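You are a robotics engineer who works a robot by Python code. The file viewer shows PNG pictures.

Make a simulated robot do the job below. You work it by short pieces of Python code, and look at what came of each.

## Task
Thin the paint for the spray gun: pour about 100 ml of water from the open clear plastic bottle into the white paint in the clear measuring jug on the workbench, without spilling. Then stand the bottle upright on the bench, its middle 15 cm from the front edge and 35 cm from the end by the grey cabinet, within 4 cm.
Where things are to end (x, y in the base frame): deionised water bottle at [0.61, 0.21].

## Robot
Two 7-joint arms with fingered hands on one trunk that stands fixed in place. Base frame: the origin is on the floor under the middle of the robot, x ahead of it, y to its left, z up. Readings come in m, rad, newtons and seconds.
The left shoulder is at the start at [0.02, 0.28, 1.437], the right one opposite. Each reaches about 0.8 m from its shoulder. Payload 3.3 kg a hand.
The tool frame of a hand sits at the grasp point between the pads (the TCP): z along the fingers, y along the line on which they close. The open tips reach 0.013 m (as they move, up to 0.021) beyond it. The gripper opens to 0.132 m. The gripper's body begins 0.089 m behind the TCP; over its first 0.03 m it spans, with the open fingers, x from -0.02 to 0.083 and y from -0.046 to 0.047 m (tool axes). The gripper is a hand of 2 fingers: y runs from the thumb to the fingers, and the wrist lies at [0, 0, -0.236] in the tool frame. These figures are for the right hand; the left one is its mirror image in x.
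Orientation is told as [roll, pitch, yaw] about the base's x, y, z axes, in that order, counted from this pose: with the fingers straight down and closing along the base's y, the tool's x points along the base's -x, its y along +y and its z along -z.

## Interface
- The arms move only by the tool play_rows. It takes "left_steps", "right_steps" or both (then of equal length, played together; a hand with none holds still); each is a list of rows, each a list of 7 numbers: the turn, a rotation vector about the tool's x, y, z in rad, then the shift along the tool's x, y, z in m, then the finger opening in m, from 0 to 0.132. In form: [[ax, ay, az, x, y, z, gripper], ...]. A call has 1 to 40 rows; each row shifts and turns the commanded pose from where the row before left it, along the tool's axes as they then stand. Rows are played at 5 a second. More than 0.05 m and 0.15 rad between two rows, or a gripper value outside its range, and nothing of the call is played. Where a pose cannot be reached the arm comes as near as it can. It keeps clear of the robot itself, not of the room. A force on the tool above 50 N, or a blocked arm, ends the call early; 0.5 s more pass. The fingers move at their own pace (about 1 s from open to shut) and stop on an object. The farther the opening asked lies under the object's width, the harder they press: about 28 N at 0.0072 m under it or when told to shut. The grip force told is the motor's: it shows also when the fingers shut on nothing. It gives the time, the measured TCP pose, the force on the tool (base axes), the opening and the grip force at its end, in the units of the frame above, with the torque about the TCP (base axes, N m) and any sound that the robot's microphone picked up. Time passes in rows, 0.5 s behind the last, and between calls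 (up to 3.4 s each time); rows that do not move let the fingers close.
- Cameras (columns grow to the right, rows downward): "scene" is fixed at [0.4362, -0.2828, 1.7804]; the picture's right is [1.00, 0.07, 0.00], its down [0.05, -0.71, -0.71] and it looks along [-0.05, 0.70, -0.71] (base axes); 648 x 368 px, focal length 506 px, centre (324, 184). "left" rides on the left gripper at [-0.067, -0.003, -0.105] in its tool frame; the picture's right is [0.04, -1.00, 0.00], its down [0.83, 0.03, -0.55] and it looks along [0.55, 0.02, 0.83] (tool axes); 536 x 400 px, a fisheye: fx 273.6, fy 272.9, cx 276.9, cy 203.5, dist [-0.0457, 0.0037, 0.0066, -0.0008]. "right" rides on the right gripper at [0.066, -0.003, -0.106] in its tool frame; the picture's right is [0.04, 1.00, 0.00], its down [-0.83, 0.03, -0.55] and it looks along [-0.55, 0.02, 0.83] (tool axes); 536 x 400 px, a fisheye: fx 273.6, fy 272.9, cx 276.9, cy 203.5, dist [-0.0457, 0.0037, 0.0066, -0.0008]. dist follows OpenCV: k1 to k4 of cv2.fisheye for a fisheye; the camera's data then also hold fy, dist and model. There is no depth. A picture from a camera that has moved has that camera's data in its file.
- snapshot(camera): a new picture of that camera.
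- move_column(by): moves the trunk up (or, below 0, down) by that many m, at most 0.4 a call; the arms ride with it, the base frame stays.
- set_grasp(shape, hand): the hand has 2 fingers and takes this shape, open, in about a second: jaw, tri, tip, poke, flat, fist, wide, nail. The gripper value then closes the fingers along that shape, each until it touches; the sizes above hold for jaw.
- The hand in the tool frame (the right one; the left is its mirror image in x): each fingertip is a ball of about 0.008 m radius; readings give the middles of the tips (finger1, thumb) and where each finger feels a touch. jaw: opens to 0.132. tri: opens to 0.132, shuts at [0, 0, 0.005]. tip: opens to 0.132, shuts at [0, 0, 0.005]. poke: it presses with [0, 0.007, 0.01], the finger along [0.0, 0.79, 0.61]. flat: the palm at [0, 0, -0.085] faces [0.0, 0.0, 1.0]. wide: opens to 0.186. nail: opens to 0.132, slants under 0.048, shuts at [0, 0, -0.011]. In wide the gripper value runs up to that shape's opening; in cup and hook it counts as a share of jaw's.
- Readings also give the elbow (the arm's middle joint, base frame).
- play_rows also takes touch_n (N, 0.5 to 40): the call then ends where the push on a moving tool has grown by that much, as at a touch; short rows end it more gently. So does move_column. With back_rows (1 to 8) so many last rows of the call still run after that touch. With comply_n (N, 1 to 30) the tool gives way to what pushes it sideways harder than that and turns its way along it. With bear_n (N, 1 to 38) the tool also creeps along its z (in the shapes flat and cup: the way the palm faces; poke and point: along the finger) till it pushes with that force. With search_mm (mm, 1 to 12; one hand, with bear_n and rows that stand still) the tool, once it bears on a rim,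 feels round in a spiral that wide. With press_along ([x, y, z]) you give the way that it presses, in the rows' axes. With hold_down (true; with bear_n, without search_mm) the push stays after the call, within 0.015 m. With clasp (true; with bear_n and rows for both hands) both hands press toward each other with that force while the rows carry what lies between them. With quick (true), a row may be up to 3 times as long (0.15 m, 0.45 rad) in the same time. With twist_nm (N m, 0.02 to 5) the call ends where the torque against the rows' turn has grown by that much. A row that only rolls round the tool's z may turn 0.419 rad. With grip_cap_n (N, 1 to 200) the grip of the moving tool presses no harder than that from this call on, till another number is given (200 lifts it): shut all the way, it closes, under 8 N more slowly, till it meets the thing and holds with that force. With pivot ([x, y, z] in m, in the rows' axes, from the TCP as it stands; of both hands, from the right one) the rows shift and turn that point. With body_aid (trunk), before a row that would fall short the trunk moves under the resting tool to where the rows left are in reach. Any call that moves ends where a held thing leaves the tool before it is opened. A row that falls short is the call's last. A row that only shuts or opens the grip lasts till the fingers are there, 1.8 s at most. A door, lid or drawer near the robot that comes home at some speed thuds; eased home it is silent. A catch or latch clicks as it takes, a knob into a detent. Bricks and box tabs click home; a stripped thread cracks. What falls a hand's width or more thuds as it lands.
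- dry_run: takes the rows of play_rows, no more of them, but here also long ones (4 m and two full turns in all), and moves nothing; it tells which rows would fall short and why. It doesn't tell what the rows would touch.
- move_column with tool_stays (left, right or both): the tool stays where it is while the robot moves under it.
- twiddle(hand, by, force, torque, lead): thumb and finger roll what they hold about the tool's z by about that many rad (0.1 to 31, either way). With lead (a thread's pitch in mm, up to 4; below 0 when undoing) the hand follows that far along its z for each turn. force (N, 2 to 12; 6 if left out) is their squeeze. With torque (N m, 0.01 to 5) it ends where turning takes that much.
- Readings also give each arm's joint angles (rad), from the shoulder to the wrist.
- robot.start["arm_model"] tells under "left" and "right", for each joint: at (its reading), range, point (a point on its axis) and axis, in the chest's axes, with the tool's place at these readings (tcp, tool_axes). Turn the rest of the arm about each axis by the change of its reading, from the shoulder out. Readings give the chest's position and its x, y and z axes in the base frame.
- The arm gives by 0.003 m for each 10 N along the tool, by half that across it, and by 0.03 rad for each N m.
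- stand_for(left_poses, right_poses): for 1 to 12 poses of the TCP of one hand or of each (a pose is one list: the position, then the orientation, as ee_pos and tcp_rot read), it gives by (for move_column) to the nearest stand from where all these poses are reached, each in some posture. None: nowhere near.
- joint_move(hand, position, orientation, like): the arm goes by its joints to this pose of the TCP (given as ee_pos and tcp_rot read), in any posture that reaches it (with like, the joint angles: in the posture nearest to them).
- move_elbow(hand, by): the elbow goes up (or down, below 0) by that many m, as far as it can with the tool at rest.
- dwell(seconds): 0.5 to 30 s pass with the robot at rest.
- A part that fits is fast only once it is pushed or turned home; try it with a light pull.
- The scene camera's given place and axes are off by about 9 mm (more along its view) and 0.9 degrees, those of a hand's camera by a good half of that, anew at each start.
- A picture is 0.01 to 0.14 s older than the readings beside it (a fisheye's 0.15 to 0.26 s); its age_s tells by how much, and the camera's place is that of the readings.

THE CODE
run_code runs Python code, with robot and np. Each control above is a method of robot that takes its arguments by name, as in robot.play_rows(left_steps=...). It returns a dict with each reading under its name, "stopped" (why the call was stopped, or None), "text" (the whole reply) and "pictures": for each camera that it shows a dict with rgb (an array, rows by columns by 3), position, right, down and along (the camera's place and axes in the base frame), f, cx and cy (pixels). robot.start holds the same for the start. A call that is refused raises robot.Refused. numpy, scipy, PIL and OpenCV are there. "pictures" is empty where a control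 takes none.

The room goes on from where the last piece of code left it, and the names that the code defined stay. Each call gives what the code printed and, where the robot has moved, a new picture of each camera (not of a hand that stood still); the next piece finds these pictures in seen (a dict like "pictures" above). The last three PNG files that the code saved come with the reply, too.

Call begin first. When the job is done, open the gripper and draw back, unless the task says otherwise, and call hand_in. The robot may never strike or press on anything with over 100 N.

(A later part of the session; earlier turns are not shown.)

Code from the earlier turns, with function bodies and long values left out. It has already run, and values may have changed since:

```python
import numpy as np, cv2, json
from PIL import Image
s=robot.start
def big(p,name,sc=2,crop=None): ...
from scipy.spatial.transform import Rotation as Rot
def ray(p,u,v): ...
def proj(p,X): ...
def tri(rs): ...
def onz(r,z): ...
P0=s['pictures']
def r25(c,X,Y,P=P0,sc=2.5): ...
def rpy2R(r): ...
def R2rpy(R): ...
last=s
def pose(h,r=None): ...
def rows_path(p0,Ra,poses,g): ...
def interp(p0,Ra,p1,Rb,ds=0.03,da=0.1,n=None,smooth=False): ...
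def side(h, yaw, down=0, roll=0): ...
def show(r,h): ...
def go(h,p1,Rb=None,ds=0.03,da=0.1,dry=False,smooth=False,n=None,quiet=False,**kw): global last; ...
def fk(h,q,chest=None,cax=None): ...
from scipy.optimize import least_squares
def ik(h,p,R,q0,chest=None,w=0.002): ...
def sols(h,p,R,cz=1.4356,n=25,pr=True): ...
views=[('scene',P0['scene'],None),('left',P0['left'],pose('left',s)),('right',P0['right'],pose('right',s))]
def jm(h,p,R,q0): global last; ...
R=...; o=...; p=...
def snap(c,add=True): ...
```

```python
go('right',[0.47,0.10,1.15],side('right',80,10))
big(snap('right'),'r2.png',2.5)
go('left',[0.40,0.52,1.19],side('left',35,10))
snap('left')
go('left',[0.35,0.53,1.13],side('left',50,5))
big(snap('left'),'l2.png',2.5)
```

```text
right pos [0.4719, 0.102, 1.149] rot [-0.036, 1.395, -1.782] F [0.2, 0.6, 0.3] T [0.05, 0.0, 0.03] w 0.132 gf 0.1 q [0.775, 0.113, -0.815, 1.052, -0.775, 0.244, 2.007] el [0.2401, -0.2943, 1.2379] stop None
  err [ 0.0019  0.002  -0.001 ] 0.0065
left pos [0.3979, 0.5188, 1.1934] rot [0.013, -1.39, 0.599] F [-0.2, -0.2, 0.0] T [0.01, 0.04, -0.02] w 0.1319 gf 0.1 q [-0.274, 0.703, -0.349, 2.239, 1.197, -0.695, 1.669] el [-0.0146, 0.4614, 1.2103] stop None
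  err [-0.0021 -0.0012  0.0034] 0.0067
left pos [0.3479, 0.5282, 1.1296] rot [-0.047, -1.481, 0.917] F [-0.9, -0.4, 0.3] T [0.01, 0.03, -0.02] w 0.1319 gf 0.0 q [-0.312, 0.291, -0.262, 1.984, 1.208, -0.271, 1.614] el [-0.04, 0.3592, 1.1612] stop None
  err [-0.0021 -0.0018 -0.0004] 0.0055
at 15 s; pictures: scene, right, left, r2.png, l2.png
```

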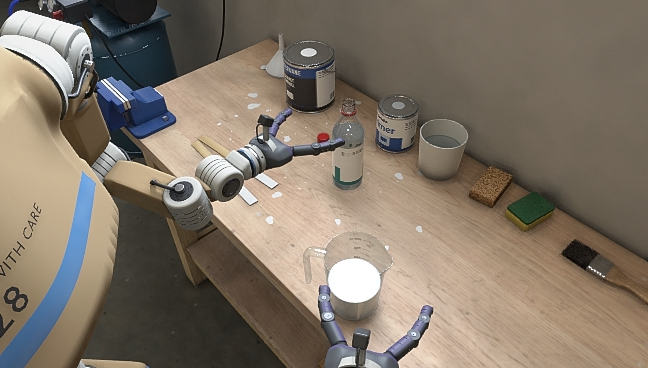

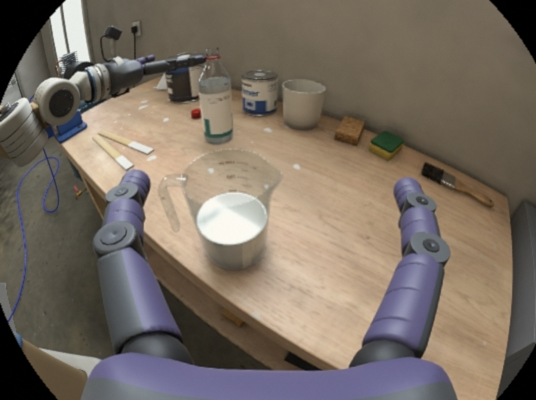

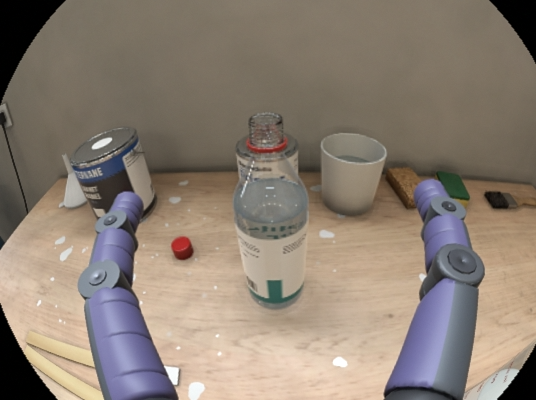

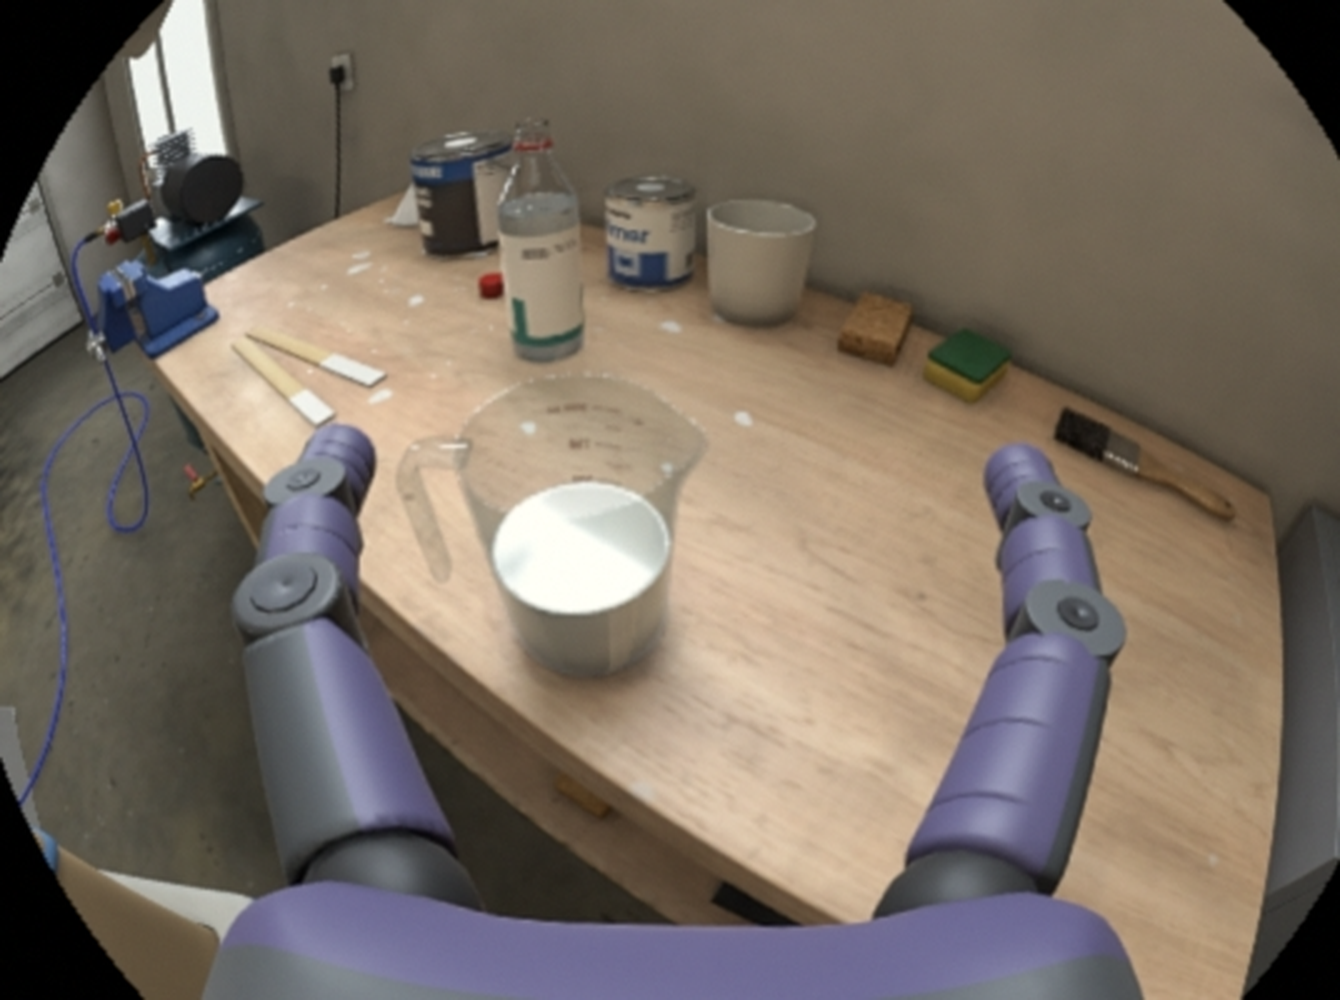

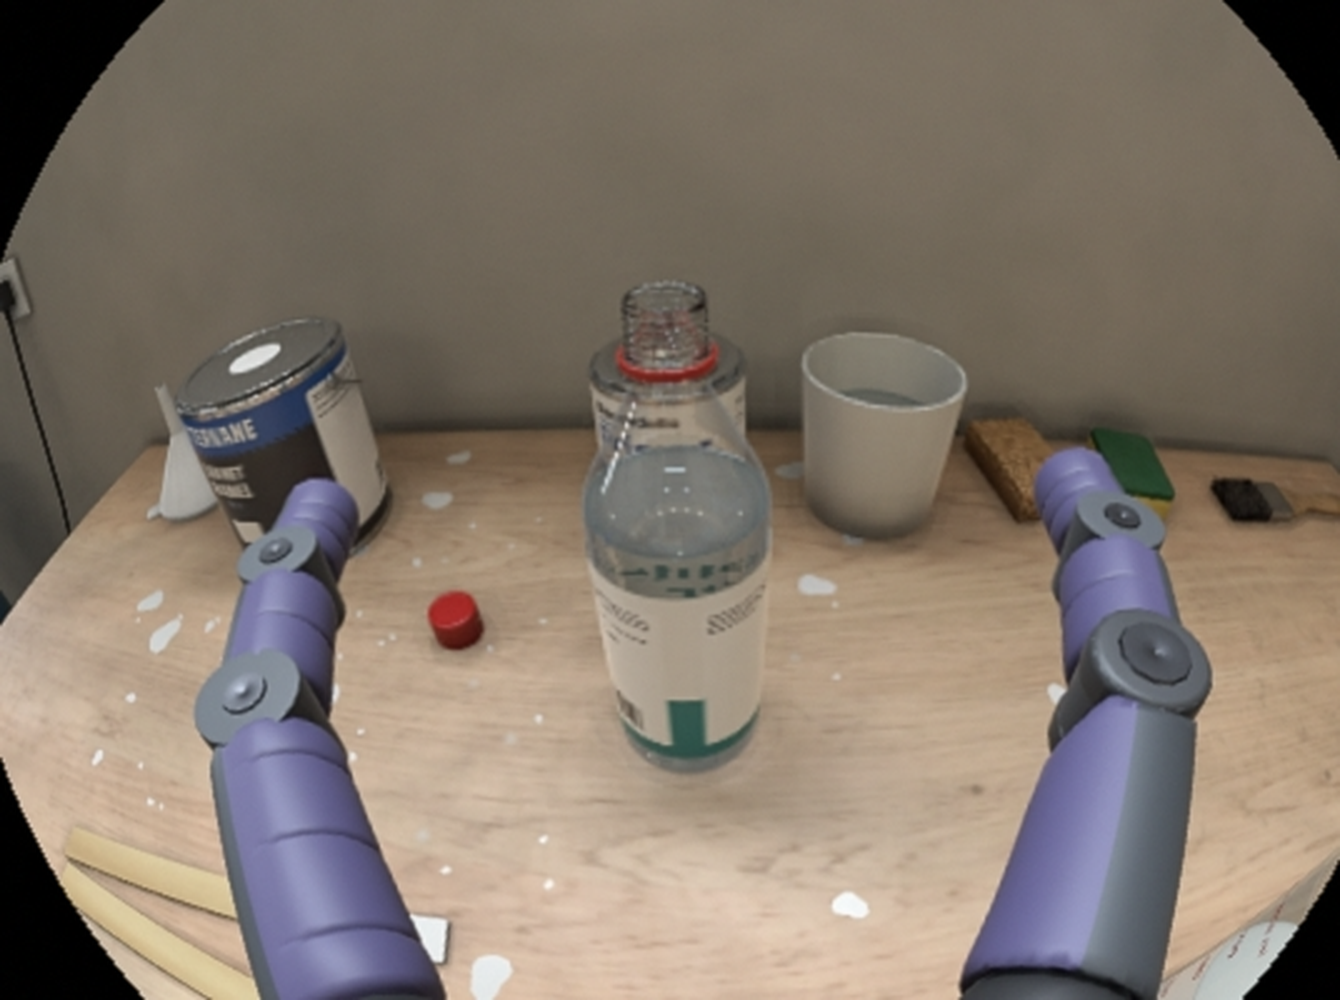

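```python
print([v[0] for v in views])
OB={'A':{0:(844,554),2:(1089,337),1:(512,89),3:(753,860),6:(529,428),8:(850,905)},
'B':{0:(674,549),2:(1115,206),1:(532,281)},
'C':{0:(692,487),2:(1166,227),1:(434,284),3:(539,983),6:(380,397),8:(490,975)},
'D':{0:(717,347),2:(1274,267),1:(236,321),6:(416,300)},
'E':{0:(997,440),2:(1150,457),3:(657,601),6:(671,327),8:(816,585)},
'F':{0:(1048,572),3:(877,652),6:(743,417)},
'G':{0:(967,619),3:(909,765),6:(667,468)},
'H':{0:(631,265),1:(171,442),3:(156,804),6:(359,268),8:(164,634)},
'I':{0:(630,237),1:(144,456),3:(126,776),8:(150,601),6:(360,255)},
'K':{0:(732,613),2:(1052,244),1:(617,198)},
'K2':{3:(821,751),8:(977,790)},
'cFR':{2:(551,563),4:(953,616)},
'cBR':{2:(831,763),3:(1125,331),6:(1268,495),4:(768,211)},
'can1':{0:(772,131),3:(127,557),8:(255,358),6:(461,143)},
'can2':{0:(995,263),3:(481,450),6:(650,187),2:(1263,505)},
'red':{0:(872,279),1:(186,122),3:(521,615),6:(533,145),8:(667,356)},
}
free=['can1','can2','red']
def fix(c,p,x=None):
    x=CAL[c] if x is None else x
    M=np.c_[p['right'],p['down'],p['along']]
    q=dict(p);q['position']=np.array(p['position'])+M@x[3:]
    M2=M@Rot.from_rotvec(x[:3]).as_matrix()
    q['right'],q['down'],q['along']=M2.T
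    return q
def BA(OB):
    names=list(OB)
    X0=np.array([tri([ray(views[i][1],(u+.5)/2.5-.5,(v+.5)/2.5-.5) for i,(u,v) in OB[n].items()])[0] for n in names])
    def f(x):
        cal={'scene':x[:6],'left':x[6:12],'right':x[12:18]};zb=x[18];X=x[19:].reshape(-1,3)
        V=[fix(c,p,cal[c]) for c,p,_ in views];r=[]
        for n,Xn in zip(names,X):
            for i,uv in OB[n].items(): r+=list((proj(V[i],Xn)[0]-((np.array(uv)+.5)/2.5-.5))/0.6)
            if n not in free: r.append((Xn[2]-zb)/0.0003)
        r+=list(x[:3]/0.01)+list(x[3:6]/0.007)+list(x[6:9]/0.006)+list(x[9:12]/0.003)+list(x[12:15]/0.006)+list(x[15:18]/0.003)
        return np.array(r)
    o=least_squares(f,np.r_[np.zeros(18),0.86,X0.ravel()],loss='soft_l1',f_scale=2)
    x=o.x;cal={'scene':x[:6],'left':x[6:12],'right':x[12:18]};print(cal,'zb',x[18],'rms',o.fun.std())
    V=[fix(c,p,cal[c]) for c,p,_ in views]
    for n,Xn in zip(names,x[19:].reshape(-1,3)):
        print(n,Xn,{i:(proj(V[i],Xn)[0]-((np.array(uv)+.5)/2.5-.5)).round(1).tolist() for i,uv in OB[n].items()})
    return cal,x[18],dict(zip(names,x[19:].reshape(-1,3)))
CAL,ZB,PT=BA(OB)
```

```text
['scene', 'left', 'right', 'left', 'right', 'scene', 'right', 'left', 'left']
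{'scene': array([ 0.0089, -0.0026,  0.02  , -0.0086,  0.0104, -0.007 ]), 'left': array([ 0.0003,  0.0119,  0.0069, -0.0005, -0.0012,  0.0096]), 'right': array([-0.0048,  0.002 ,  0.0112,  0.0005,  0.0021, -0.0054])} zb 0.8796069169916231 rms 0.6133207690939317
A [0.4036 0.4882 0.8796] {0: [0.2, 0.2], 2: [0.2, -0.2], 1: [-0.0, 0.1], 3: [0.2, 0.3], 6: [-0.1, 0.0], 8: [-0.0, -0.3]}
B [0.2422 0.4875 0.8796] {0: [0.0, 0.3], 2: [-0.0, -0.1], 1: [-0.3, -0.1]}
C [0.2496 0.5704 0.8796] {0: [0.1, 0.1], 2: [-0.0, 0.2], 1: [0.7, 0.0], 3: [0.1, -0.2], 6: [0.3, -0.0], 8: [-0.5, -0.1]}
D [0.2506 0.79   0.8796] {0: [-0.0, -0.3], 2: [-0.0, -0.0], 1: [0.1, -0.1], 6: [-0.0, 0.0]}
E [0.5544 0.6495 0.8796] {0: [0.0, 0.1], 2: [0.2, -0.2], 3: [0.3, 0.2], 6: [0.2, -0.2], 8: [-0.1, -0.2]}
F [0.592  0.4743 0.8796] {0: [-0.2, -0.0], 3: [-0.2, -0.0], 6: [0.3, 0.3]}
G [0.5155 0.4161 0.8796] {0: [-0.2, -0.0], 3: [-0.1, 0.0], 6: [0.2, 0.0]}
H [0.1319 0.9419 0.8796] {0: [0.6, -0.4], 1: [0.2, 0.3], 3: [0.4, 0.4], 6: [-0.1, 0.1], 8: [-0.1, -0.3]}
I [0.1204 0.999  0.8796] {0: [0.1, -0.2], 1: [0.4, -0.0], 3: [-0.0, 0.3], 8: [-0.2, -0.3], 6: [0.3, 0.0]}
K [0.3044 0.413  0.8796] {0: [-0.1, 0.4], 2: [0.7, 0.3], 1: [0.1, 0.1]}
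K2 [0.4991 0.4799 0.8796] {3: [0.7, 0.2], 8: [-0.5, -0.3]}
cFR [ 0.744  -0.1408  0.8796] {2: [-0.8, -0.2], 4: [-0.3, -0.3]}
cBR [1.179  0.2911 0.8796] {2: [-0.1, 0.7], 3: [-0.3, 0.4], 6: [0.5, 0.3], 4: [-0.7, -0.1]}
can1 [0.3027 0.9858 1.0365] {0: [-0.2, -0.2], 3: [0.5, -0.2], 8: [-0.2, 0.1], 6: [-0.1, -0.0]}
can2 [0.5488 0.7899 0.9993] {0: [-0.1, 0.1], 3: [-0.1, -0.1], 6: [0.1, -0.2], 2: [-0.4, -0.1]}
red [0.4224 0.6251 1.0987] {0: [-0.2, -0.3], 1: [-0.7, -0.6], 3: [0.1, 0.3], 6: [-0.2, 0.1], 8: [0.0, 0.2]}
at 15 s; pictures: none, as the robot has not moved
```

```python
def V(i): return fix(views[i][0],views[i][1])
def crop(p,name,box,sc,curves=(),grid=False):
    im=p['rgb'][box[1]:box[3],box[0]:box[2]]
    im=np.array(Image.fromarray(im).resize((int(im.shape[1]*sc),int(im.shape[0]*sc)),Image.BICUBIC))
    for c,col in curves:
        uv=(proj(p,c)-np.array(box[:2])+.5)*sc-.5
        for u,v in uv: cv2.circle(im,(int(round(u)),int(round(v))),1,col,-1)
    if name: Image.fromarray(im).save(name)
    return im
def circ(x,y,z,r,n=72):
    t=np.linspace(0,2*np.pi,n,endpoint=False);return np.c_[x+r*np.cos(t),y+r*np.sin(t),np.full(n,z)]
crop(V(6),'a.png',(150,140,300,280),7)
crop(V(5),'b.png',(290,220,410,330),8)
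crop(V(8),'c.png',(210,105,330,315),5)
```

```text
at 15 s; pictures: a.png, b.png, c.png
```

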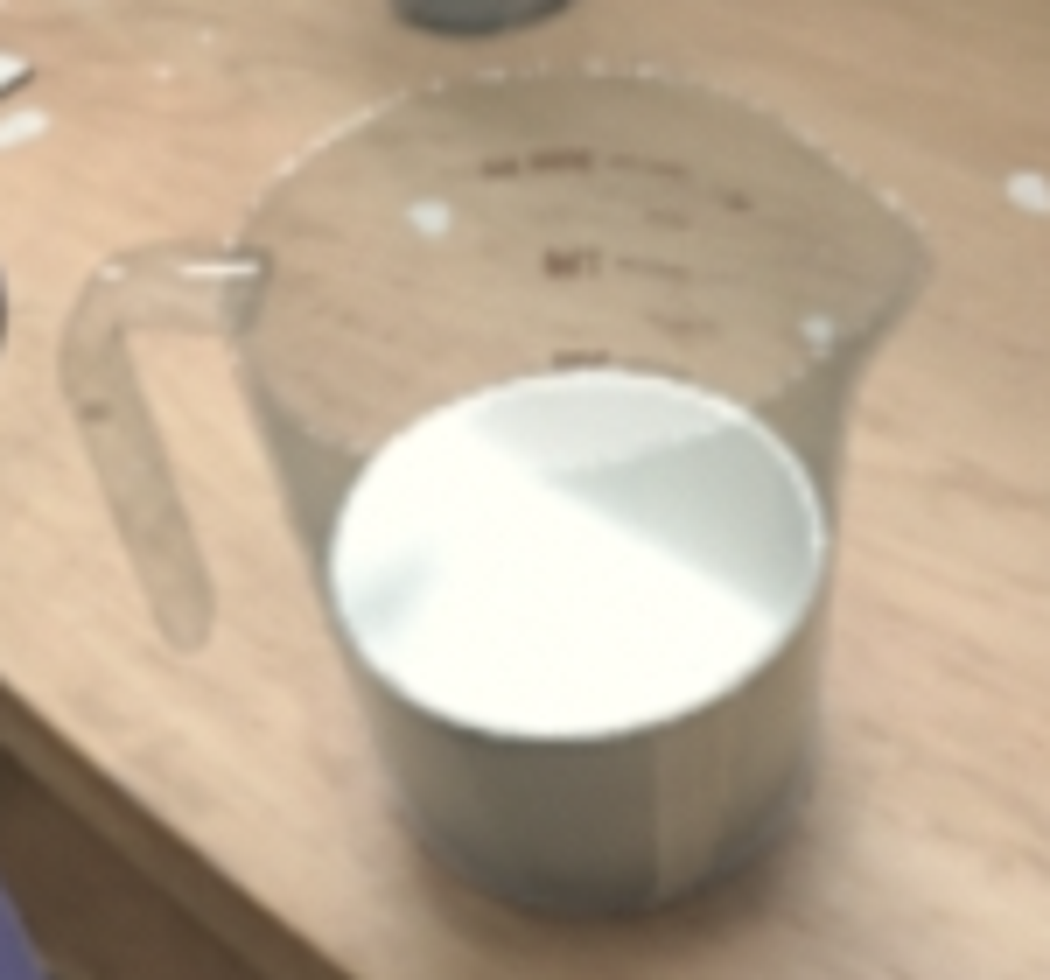

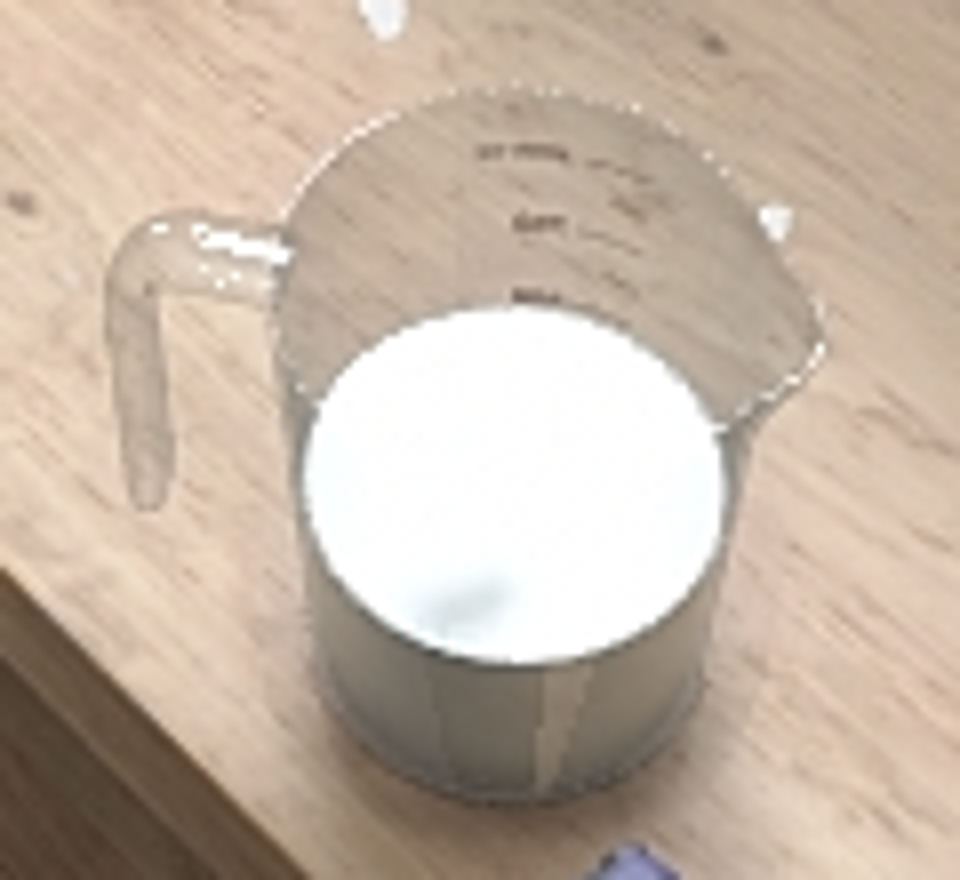

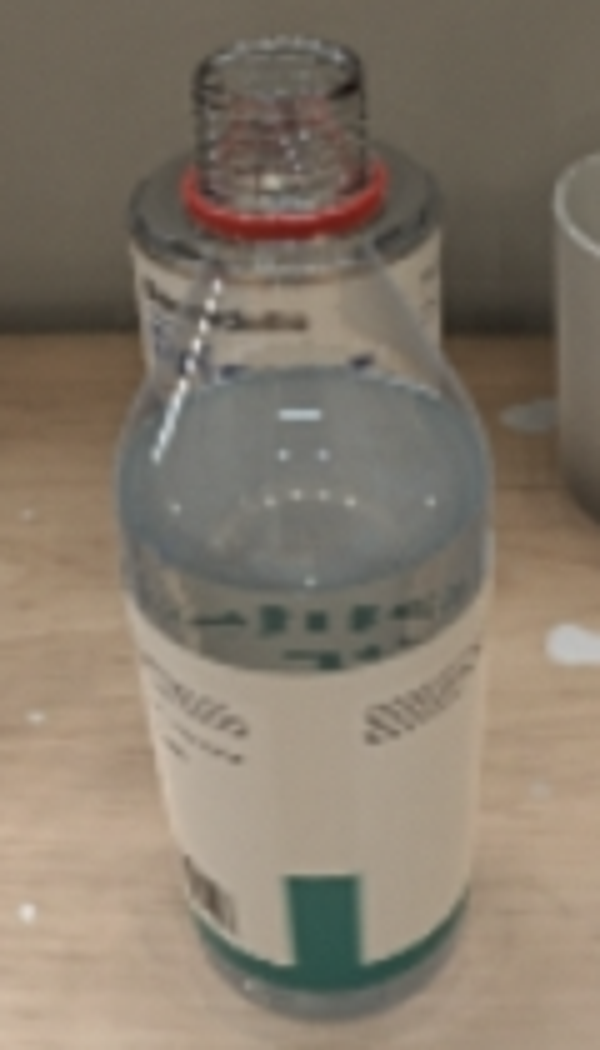

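```python
def px(pts,box,sc): return (np.array(pts,float)+.5)/sc-.5+np.array(box[:2])
def cres(p,uv,c):
    C=proj(p,circ(*c,n=720));d=np.linalg.norm(uv[:,None]-C[None],axis=2);i=d.argmin(1)
    t=C[(i+1)%720]-C[i-1];t/=np.linalg.norm(t,axis=1)[:,None];e=uv-C[i]
    return t[:,0]*e[:,1]-t[:,1]*e[:,0]
def cfit(obs,c0,fixed={}):
    idx=[i for i in range(4) if i not in fixed]
    def full(x):
        c=np.array(c0,float);c[idx]=x
        for k,v in fixed.items(): c[k]=v
        return c
    o=least_squares(lambda x:np.concatenate([cres(p,uv,full(x)) for p,uv in obs]),np.array(c0,float)[idx],loss='soft_l1',f_scale=0.5,x_scale=0.001,diff_step=1e-4)
    return full(o.x),o.fun.std().round(2)
from scipy.ndimage import map_coordinates
def edge_pts(p,c,w=5,n=60):
    g=p['rgb'][:,:,2].astype(float);C=proj(p,circ(*c,n=n));m=C.mean(0);out=[]
    for q in C:
        d=(q-m)/np.linalg.norm(q-m);t=np.arange(-w,w,0.1);P=q+t[:,None]*d
        v=map_coordinates(g,[P[:,1],P[:,0]],order=3);dv=np.convolve(np.gradient(v),np.ones(9)/9,'same')
        out.append(P[np.argmin(dv)])
    return np.array(out)
c=[0.44,0.27,0.955,0.052]
c,e=cfit([(V(6),px([(330,565),(560,742),(823,545),(600,367)],(150,140),7)),(V(5),px([(305,480),(520,661),(727,490),(515,305)],(290,220),8))],c);print(c,e)
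for it in range(2):
    c,e=cfit([(V(i),edge_pts(V(i),c,3)) for i in (2,5,6)],c);print('paint',c,e)
PAINT0=c
rim,e=cfit([(V(6),px([(240,230),(285,168),(345,122),(440,82),(600,66),(700,85),(285,405),(345,447)],(150,140),7)),(V(5),px([(282,230),(330,160),(400,112),(500,90),(635,105),(300,388),(280,330)],(290,220),8))],[c[0],c[1],1.03,.06]);print('rim',rim,e)
print('spout',tri([ray(V(6),*px([(932,262)],(150,140),7)[0]),ray(V(5),*px([(825,340)],(290,220),8)[0])]))
print('handle',tri([ray(V(6),*px([(190,645)],(150,140),7)[0]),ray(V(5),*px([(148,505)],(290,220),8)[0])]))
for nm,a,b in [('1000',(650,165),(620,170)),('750',(655,267),(610,238))]:
    print(nm,tri([ray(V(6),*px([a],(150,140),7)[0]),ray(V(5),*px([b],(290,220),8)[0])]))
bx,by=PT['red'][:2]
b=(210,105)
for nm,pts,z,r in [('top',[(195,72),(225,46),(280,38),(335,46),(361,68)],1.12,.013),('water',[(122,490),(200,570),(300,590),(420,555),(487,470),(420,388),(300,367),(190,395)],1.04,.035),
   ('labeltop',[(135,615),(200,660),(300,677),(420,645),(485,590)],1.01,.036),('labelbot',[(200,935),(260,980),(330,992),(420,965),(465,915)],.9,.036)]:
    print(nm,cfit([(V(8),px(pts,b,5))],[bx,by,z,r],{0:bx,1:by}))
crop(V(6),'a.png',(185,35,250,155),8)
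crop(V(5),'b.png',(320,90,380,200),8)
crop(V(3),'c.png',(175,215,275,330),8)
```

```text
[0.4431 0.2806 0.9475 0.0521] 0.34
paint [0.4429 0.2777 0.9505 0.0515] 0.31
paint [0.4429 0.2776 0.9505 0.0515] 0.29
rim [0.4438 0.2802 1.0254 0.059 ] 0.39
spout (array([0.5131, 0.2708, 1.0198]), [0.0007, 0.0007])
handle (array([0.3505, 0.2931, 0.9116]), [0.0002, 0.0002])
1000 (array([0.4666, 0.334 , 1.0016]), [0.0, 0.0])
750 (array([0.4659, 0.3354, 0.973 ]), [0.0005, 0.0005])
top (array([0.4224, 0.6251, 1.1216, 0.0138]), np.float64(0.3))
water (array([0.4224, 0.6251, 1.0384, 0.0356]), np.float64(0.36))
labeltop (array([0.4224, 0.6251, 1.0199, 0.0396]), np.float64(0.3))
labelbot (array([0.4224, 0.6251, 0.9039, 0.0392]), np.float64(0.04))
at 15 s; pictures: a.png, b.png, c.png
```

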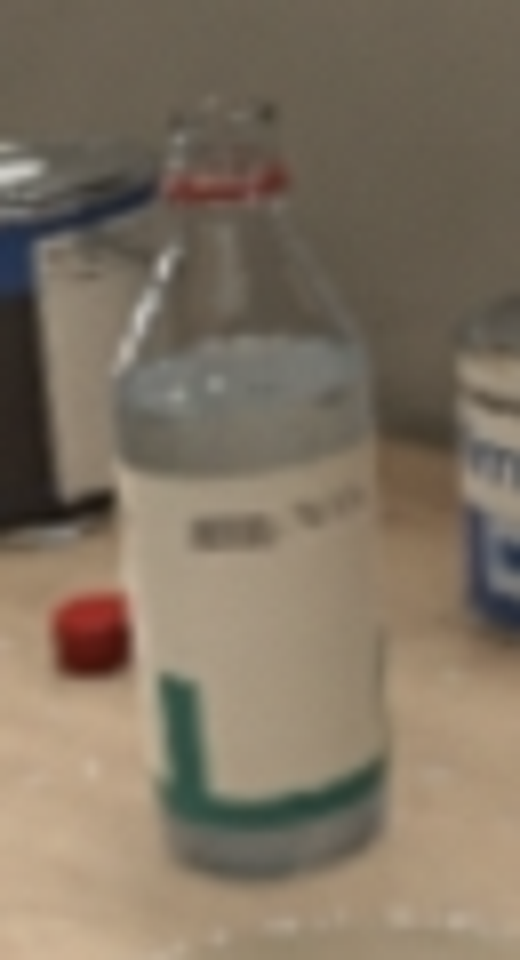

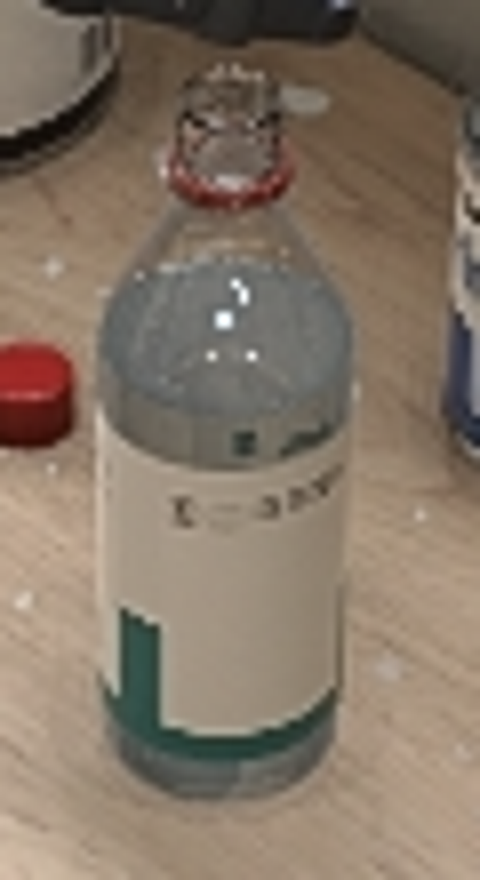

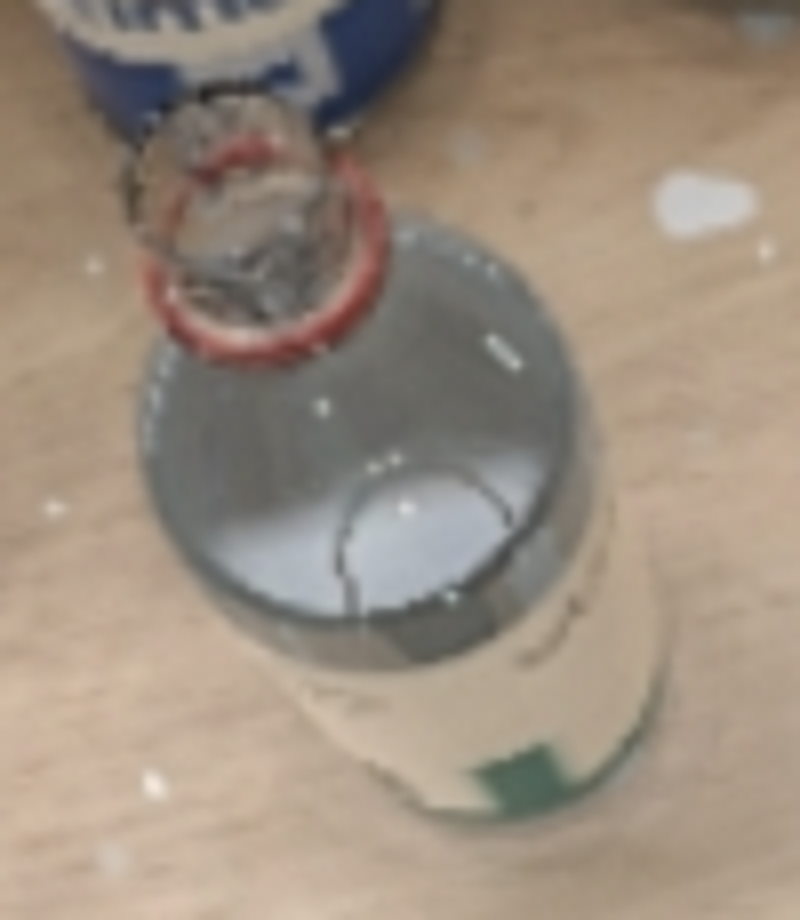

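```python
JC=np.array([0.4433,0.279]);RIMZ=1.0254
last=robot.move_column(by=-0.14);show(last,'left');show(last,'right');print(last['chest position'])
last=robot.play_rows(right_steps=[[0,0,0,0,0,0,0.076]]*3);print(last['right_fingertips'],last['right_gripper_width'])
p=snap('scene');crop(fix('scene',p),'a.png',(300,270,460,368),7)
big(snap('right'),'b.png',2.5);big(snap('left'),'c.png',2.5)
```

```text
left pos [0.3508, 0.5276, 0.9874] rot [-0.045, -1.48, 0.913] F [0.0, 0.9, -0.2] T [0.0, -0.01, -0.02] w 0.1319 gf 0.0 q [-0.328, -0.058, 0.119, 2.016, 0.747, -0.155, 1.492] el [-0.0446, 0.2673, 1.0133] stop None
right pos [0.4701, 0.1004, 1.0098] rot [-0.038, 1.393, -1.783] F [0.0, 0.3, 0.1] T [-0.02, -0.02, 0.01] w 0.132 gf 0.0 q [0.707, 0.017, -0.534, 0.993, -0.981, 0.087, 1.803] el [0.2273, -0.2678, 1.0902] stop None
[0.0044, 0.0015, 1.297]
[[0.0003, 0.0461, 0.0042], [0.0005, -0.0469, 0.0047]] 0.0772
at 20 s; pictures: scene, right, left, a.png, b.png, c.png
```

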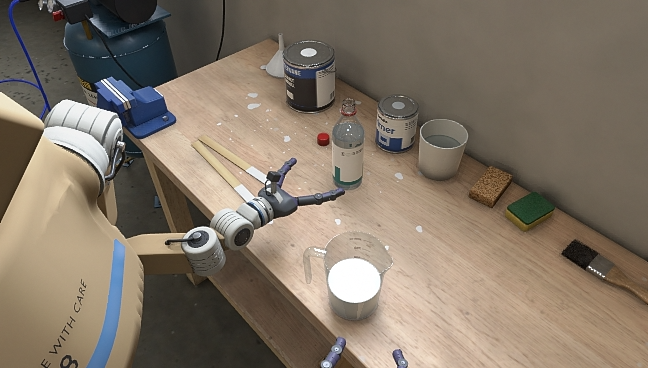

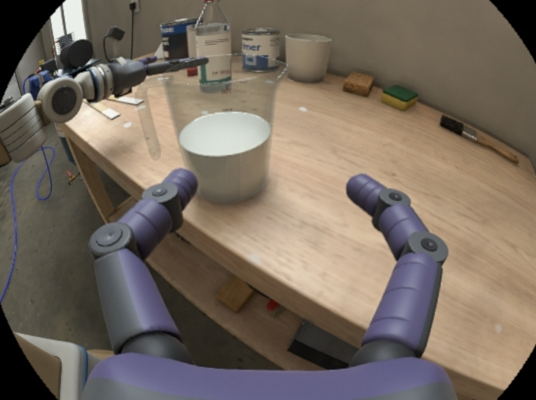

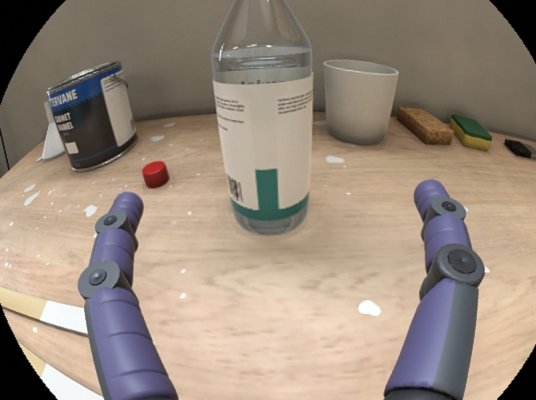

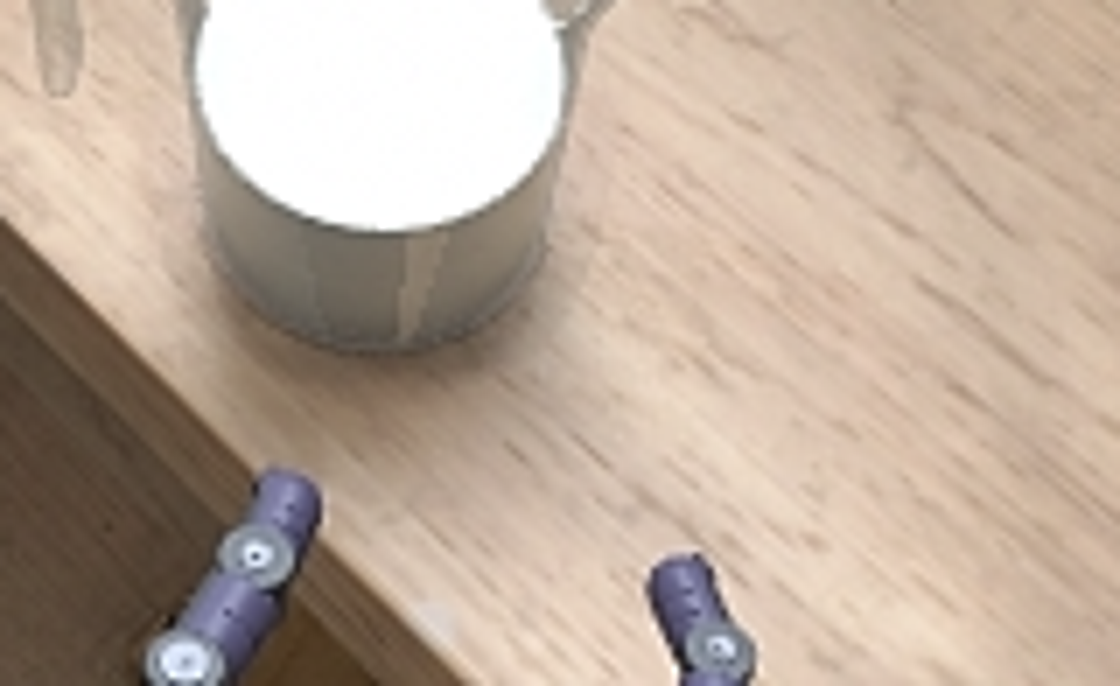

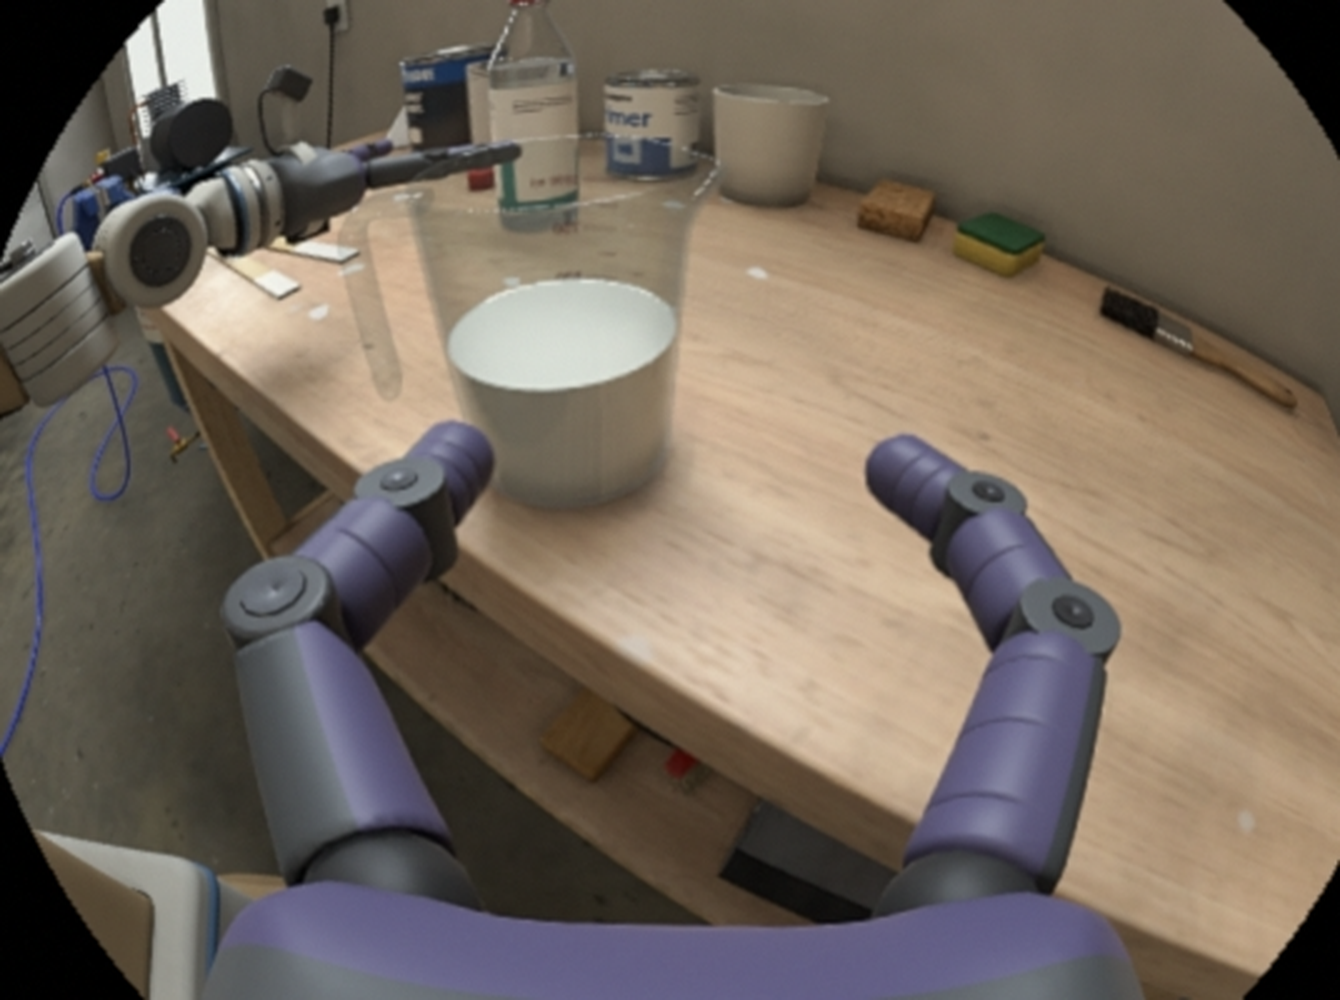

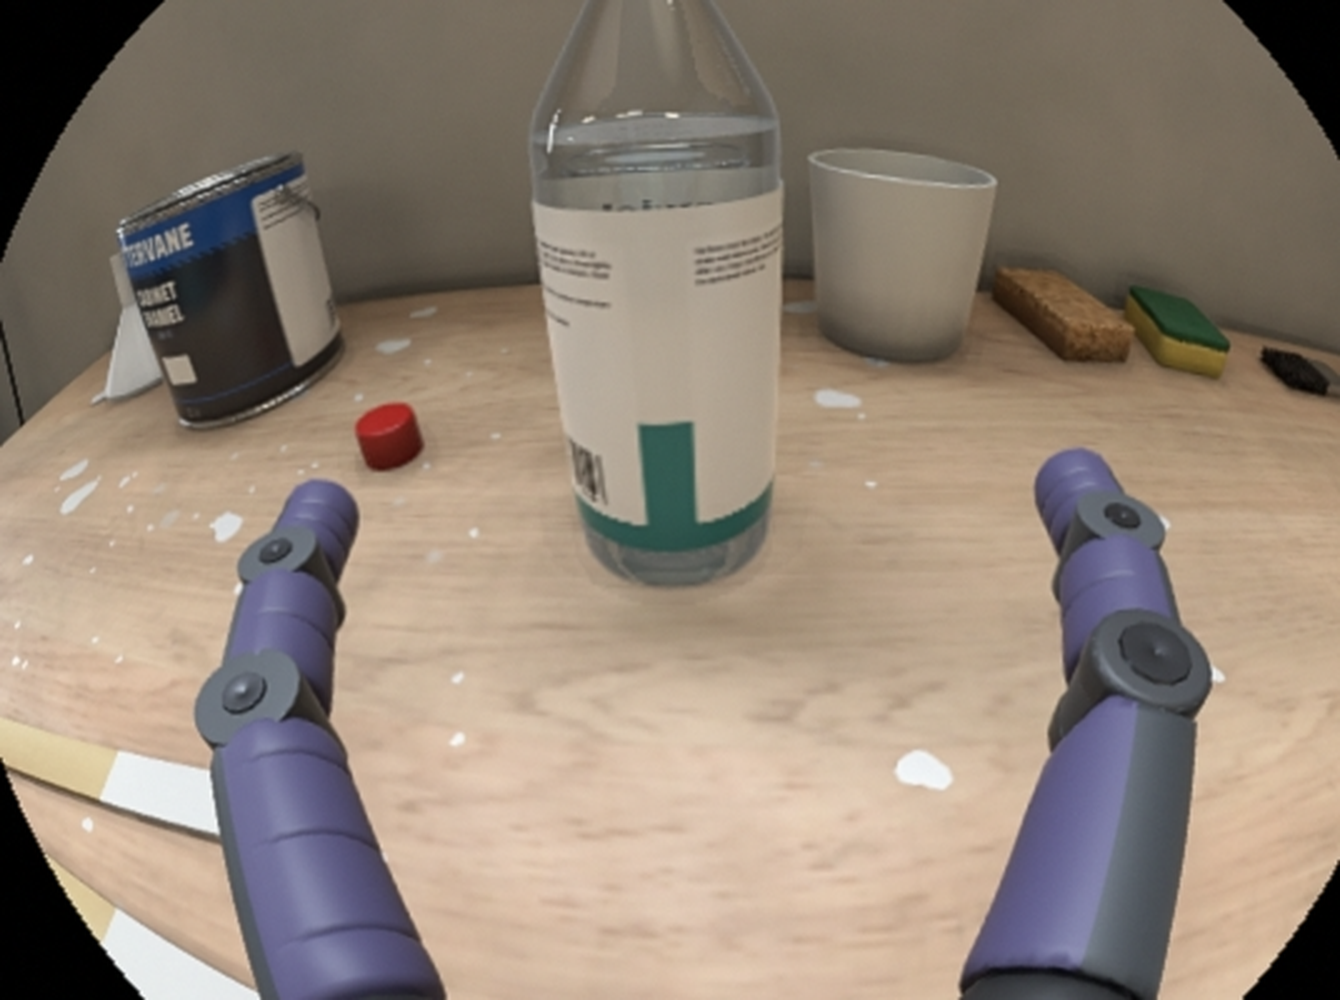

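```python
ims=[]
for g in (0.132,0.076,0.06,0.045):
    last=robot.play_rows(right_steps=[[0,0,0,0,0,0,g]]*3)
    p=fix('right',snap('right',False));pp,R=pose('right')
    # rectify on tool plane x=0.008
    ys,zs=np.meshgrid(np.arange(-0.1,0.1,0.0004),np.arange(0.04,-0.11,-0.0004))
    X=pp+np.stack([np.full(ys.shape,0.004),ys,zs],-1).reshape(-1,3)@R.T
    uv=proj(p,X).reshape(ys.shape+(2,)).astype(np.float32)
    im=cv2.remap(p['rgb'],uv[...,0],uv[...,1],cv2.INTER_CUBIC)
    for zc,col in((-0.02,(255,0,0)),(-0.035,(0,255,0))):
        cv2.circle(im,(250,int((0.04-zc)/0.0004)),int(0.039/0.0004),col,1)
    cv2.drawMarker(im,(250,100),(255,255,0))
    for t in last['right_fingertips']: cv2.circle(im,(int((t[1]+.1)/.0004),int((.04-t[2])/.0004)),20,(255,255,0),1)
    ims.append(im)
last=robot.play_rows(right_steps=[[0,0,0,0,0,0,0.132]]*3)
Image.fromarray(np.vstack([np.hstack(ims[:2]),np.hstack(ims[2:])])).save('a.png')
print([v[0] for v in views])
crop(V(11),'b.png',(200,0,330,245),4)
```

```text
['scene', 'left', 'right', 'left', 'right', 'scene', 'right', 'left', 'left', 'scene', 'right', 'left']
at 28 s; pictures: scene, right, a.png, b.png
```

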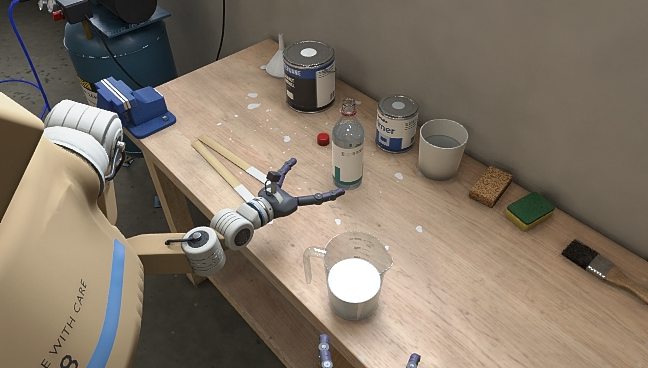

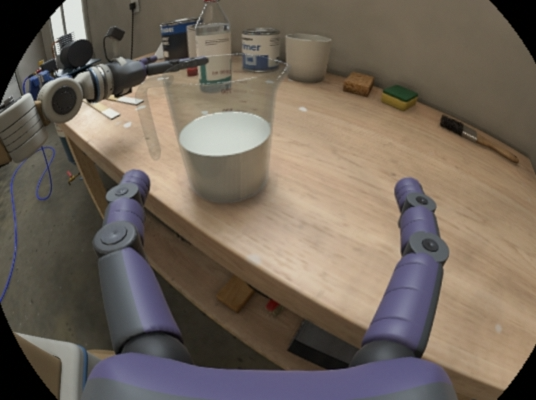

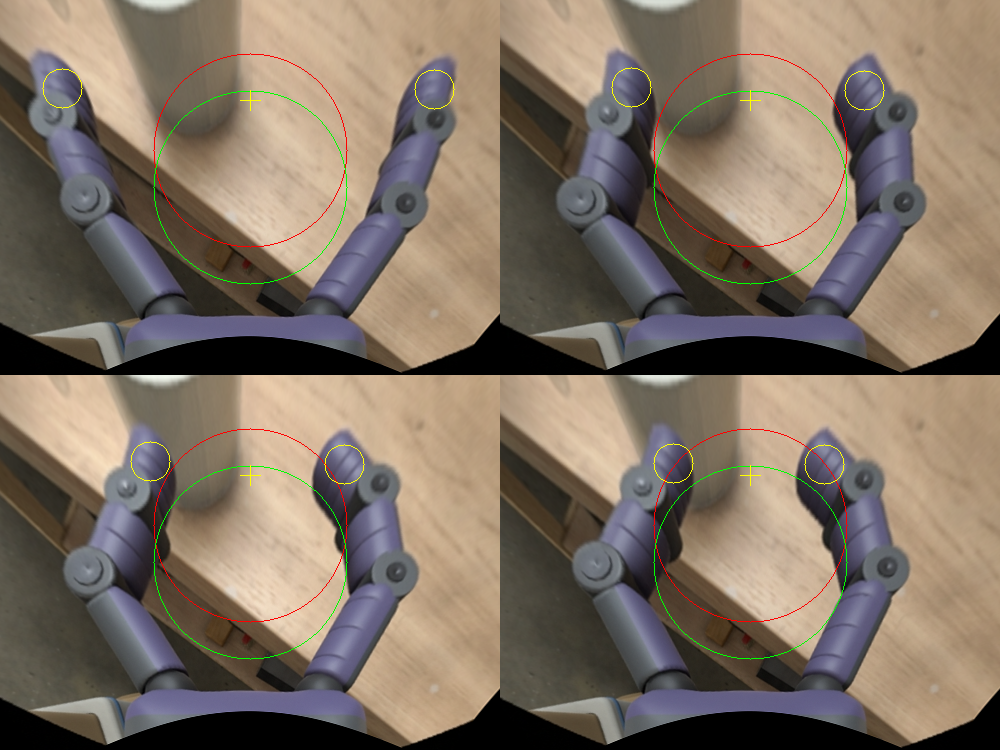

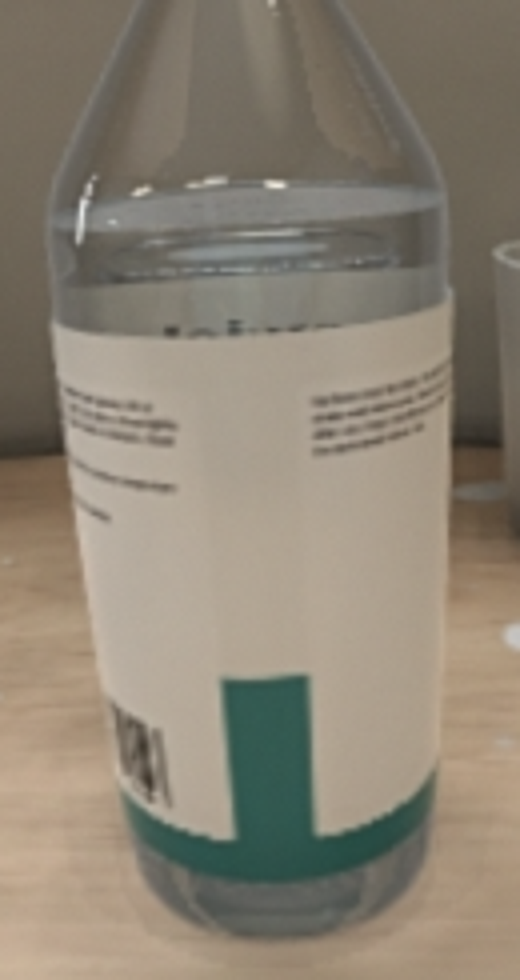

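```python
def sil(p,uv,c):
    o,d=ray(p,*uv);e=np.array(c)-o[:2];h=np.linalg.norm(d[:2]);u=d[:2]/h
    t=e@u;return (u[0]*e[1]-u[1]*e[0]).round(4),(o[2]+t/h*d[2]-ZB).round(4)
for q in [(150,0),(110,70),(70,150),(50,210),(48,260),(51,322),(72,500),(98,680),(122,800),(338,0),(385,70),(428,145),(446,195),(450,250),(454,290),(451,450),(447,620),(438,770)]:
    print(q,sil(V(11),px([q],(200,0),4)[0],(bx,by)))
print('v6')
for q in [(172,130),(165,215),(140,290),(116,370),(118,465),(160,800),(274,115),(288,205),(330,280),(368,345),(376,435),(387,760)]:
    print(q,sil(V(6),px([q],(185,35),8)[0],(bx,by)))
print('water',cfit([(V(11),px([(56,225),(150,230),(250,225),(350,213),(440,200),(150,196),(250,186),(350,185)],(200,0),4))],[bx,by,1.04,.036],{0:bx,1:by}))
for it in range(2):
    c,e=cfit([(V(i),edge_pts(V(i),PAINT0,3)) for i in (2,5,6,10)],PAINT0);print('paint',c,e)
```

```text
(150, 0) (np.float64(-0.0153), np.float64(0.2009))
(110, 70) (np.float64(-0.0233), np.float64(0.1873))
(70, 150) (np.float64(-0.0317), np.float64(0.1722))
(50, 210) (np.float64(-0.0364), np.float64(0.1609))
(48, 260) (np.float64(-0.0377), np.float64(0.1511))
(51, 322) (np.float64(-0.0385), np.float64(0.1386))
(72, 500) (np.float64(-0.0389), np.float64(0.1009))
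(98, 680) (np.float64(-0.0393), np.float64(0.0581))
(122, 800) (np.float64(-0.0386), np.float64(0.0244))
(338, 0) (np.float64(0.0185), np.float64(0.1986))
(385, 70) (np.float64(0.0265), np.float64(0.1841))
(428, 145) (np.float64(0.034), np.float64(0.169))
(446, 195) (np.float64(0.0372), np.float64(0.159))
(450, 250) (np.float64(0.0379), np.float64(0.148))
(454, 290) (np.float64(0.0386), np.float64(0.14))
(451, 450) (np.float64(0.0384), np.float64(0.1064))
(447, 620) (np.float64(0.0384), np.float64(0.0672))
(438, 770) (np.float64(0.0376), np.float64(0.0268))
v6
(172, 130) (np.float64(-0.0138), np.float64(0.2381))
(165, 215) (np.float64(-0.0174), np.float64(0.2124))
(140, 290) (np.float64(-0.0261), np.float64(0.1904))
(116, 370) (np.float64(-0.035), np.float64(0.1666))
(118, 465) (np.float64(-0.0372), np.float64(0.1363))
(160, 800) (np.float64(-0.0365), np.float64(0.0198))
(274, 115) (np.float64(0.0147), np.float64(0.2392))
(288, 205) (np.float64(0.0174), np.float64(0.2112))
(330, 280) (np.float64(0.0283), np.float64(0.1867))
(368, 345) (np.float64(0.0383), np.float64(0.1654))
(376, 435) (np.float64(0.0394), np.float64(0.1362))
(387, 760) (np.float64(0.0371), np.float64(0.024))
water (array([0.4224, 0.6251, 1.0377, 0.036 ]), np.float64(0.35))
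paint [0.443  0.2774 0.9509 0.0515] 0.3
paint [0.443  0.2774 0.9509 0.0515] 0.3
at 28 s; pictures: none, as the robot has not moved
```

```python
PZ=np.array([0.002,0.012,0.15,0.16,0.17,0.185,0.20,0.21,0.2416]);PR=np.array([0.031,0.037,0.0372,0.036,0.0325,0.025,0.0165,0.0125,0.012])
zz=np.linspace(0.002,0.2416,600);rr=np.interp(zz,PZ,PR);dz=zz[1]-zz[0]
def vol_at(th,head=0):
    th=np.radians(th)
    # height = z cos - s sin, s toward the low side; liquid below lip height+head
    hl=0.2416*np.cos(th)-0.012*np.sin(th)+head
    s0=(zz*np.cos(th)-hl)/np.sin(th);u=np.clip(s0/rr,-1,1)
    A=rr**2*(np.arccos(u)-u*np.sqrt(1-u*u));return A.sum()*dz*1e6
V0=(np.pi*rr**2*(zz<0.158)).sum()*dz*1e6;print('V0',V0,'cap',(np.pi*rr**2).sum()*dz*1e6)
for th in range(56,86,2): print(th,round(V0-vol_at(th)),round(vol_at(th,0.001)-vol_at(th),1))
BC=np.array([bx,by,ZB+0.097])
YG=42;DEP=0.041
Rg=side('left',YG,0);zg=Rg[:,2]
go('left',BC-zg*0.09,Rg)
big(snap('left'),'a.png',2)
r=robot.dwell(seconds=10);print(r['left_force'],r['left_ft_torque']);W0=r
r=robot.dwell(seconds=10);print(r['left_force'],r['left_ft_torque']);last=r
go('left',BC+zg*DEP,Rg,dry=True)
```

```text
V0 666.809805075222 cap 794.1003033247384
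56 -119 0.9
58 -117 1.4
60 -114 2.1
62 -110 2.8
64 -103 3.4
66 -94 4.1
68 -83 4.8
70 -68 5.6
72 -50 6.6
74 -27 7.8
76 4 9.3
78 46 11.3
80 101 13.0
82 166 13.9
84 234 14.3
left pos [0.3555, 0.5655, 0.9773] rot [-2.61, -1.569, -2.937] F [0.0, 0.1, 0.2] T [0.0, -0.02, 0.03] w 0.1319 gf 0.0 q [-0.396, 0.122, 0.208, 1.861, 0.579, -0.028, 1.78] el [-0.0657, 0.3228, 1.0213] stop None
  err [0.     0.0006 0.0007] 0.0036
[-0.8, -0.3, 0.5] [0.03, -0.01, -0.01]
[0.4, -0.5, -0.6] [0.01, -0.02, -0.02]
every row is in reach
left fingertips at the last pose, as now bent (base frame): [[0.407, 0.712, 0.978], [0.507, 0.601, 0.978]]
at 48 s; pictures: scene, left, a.png
```

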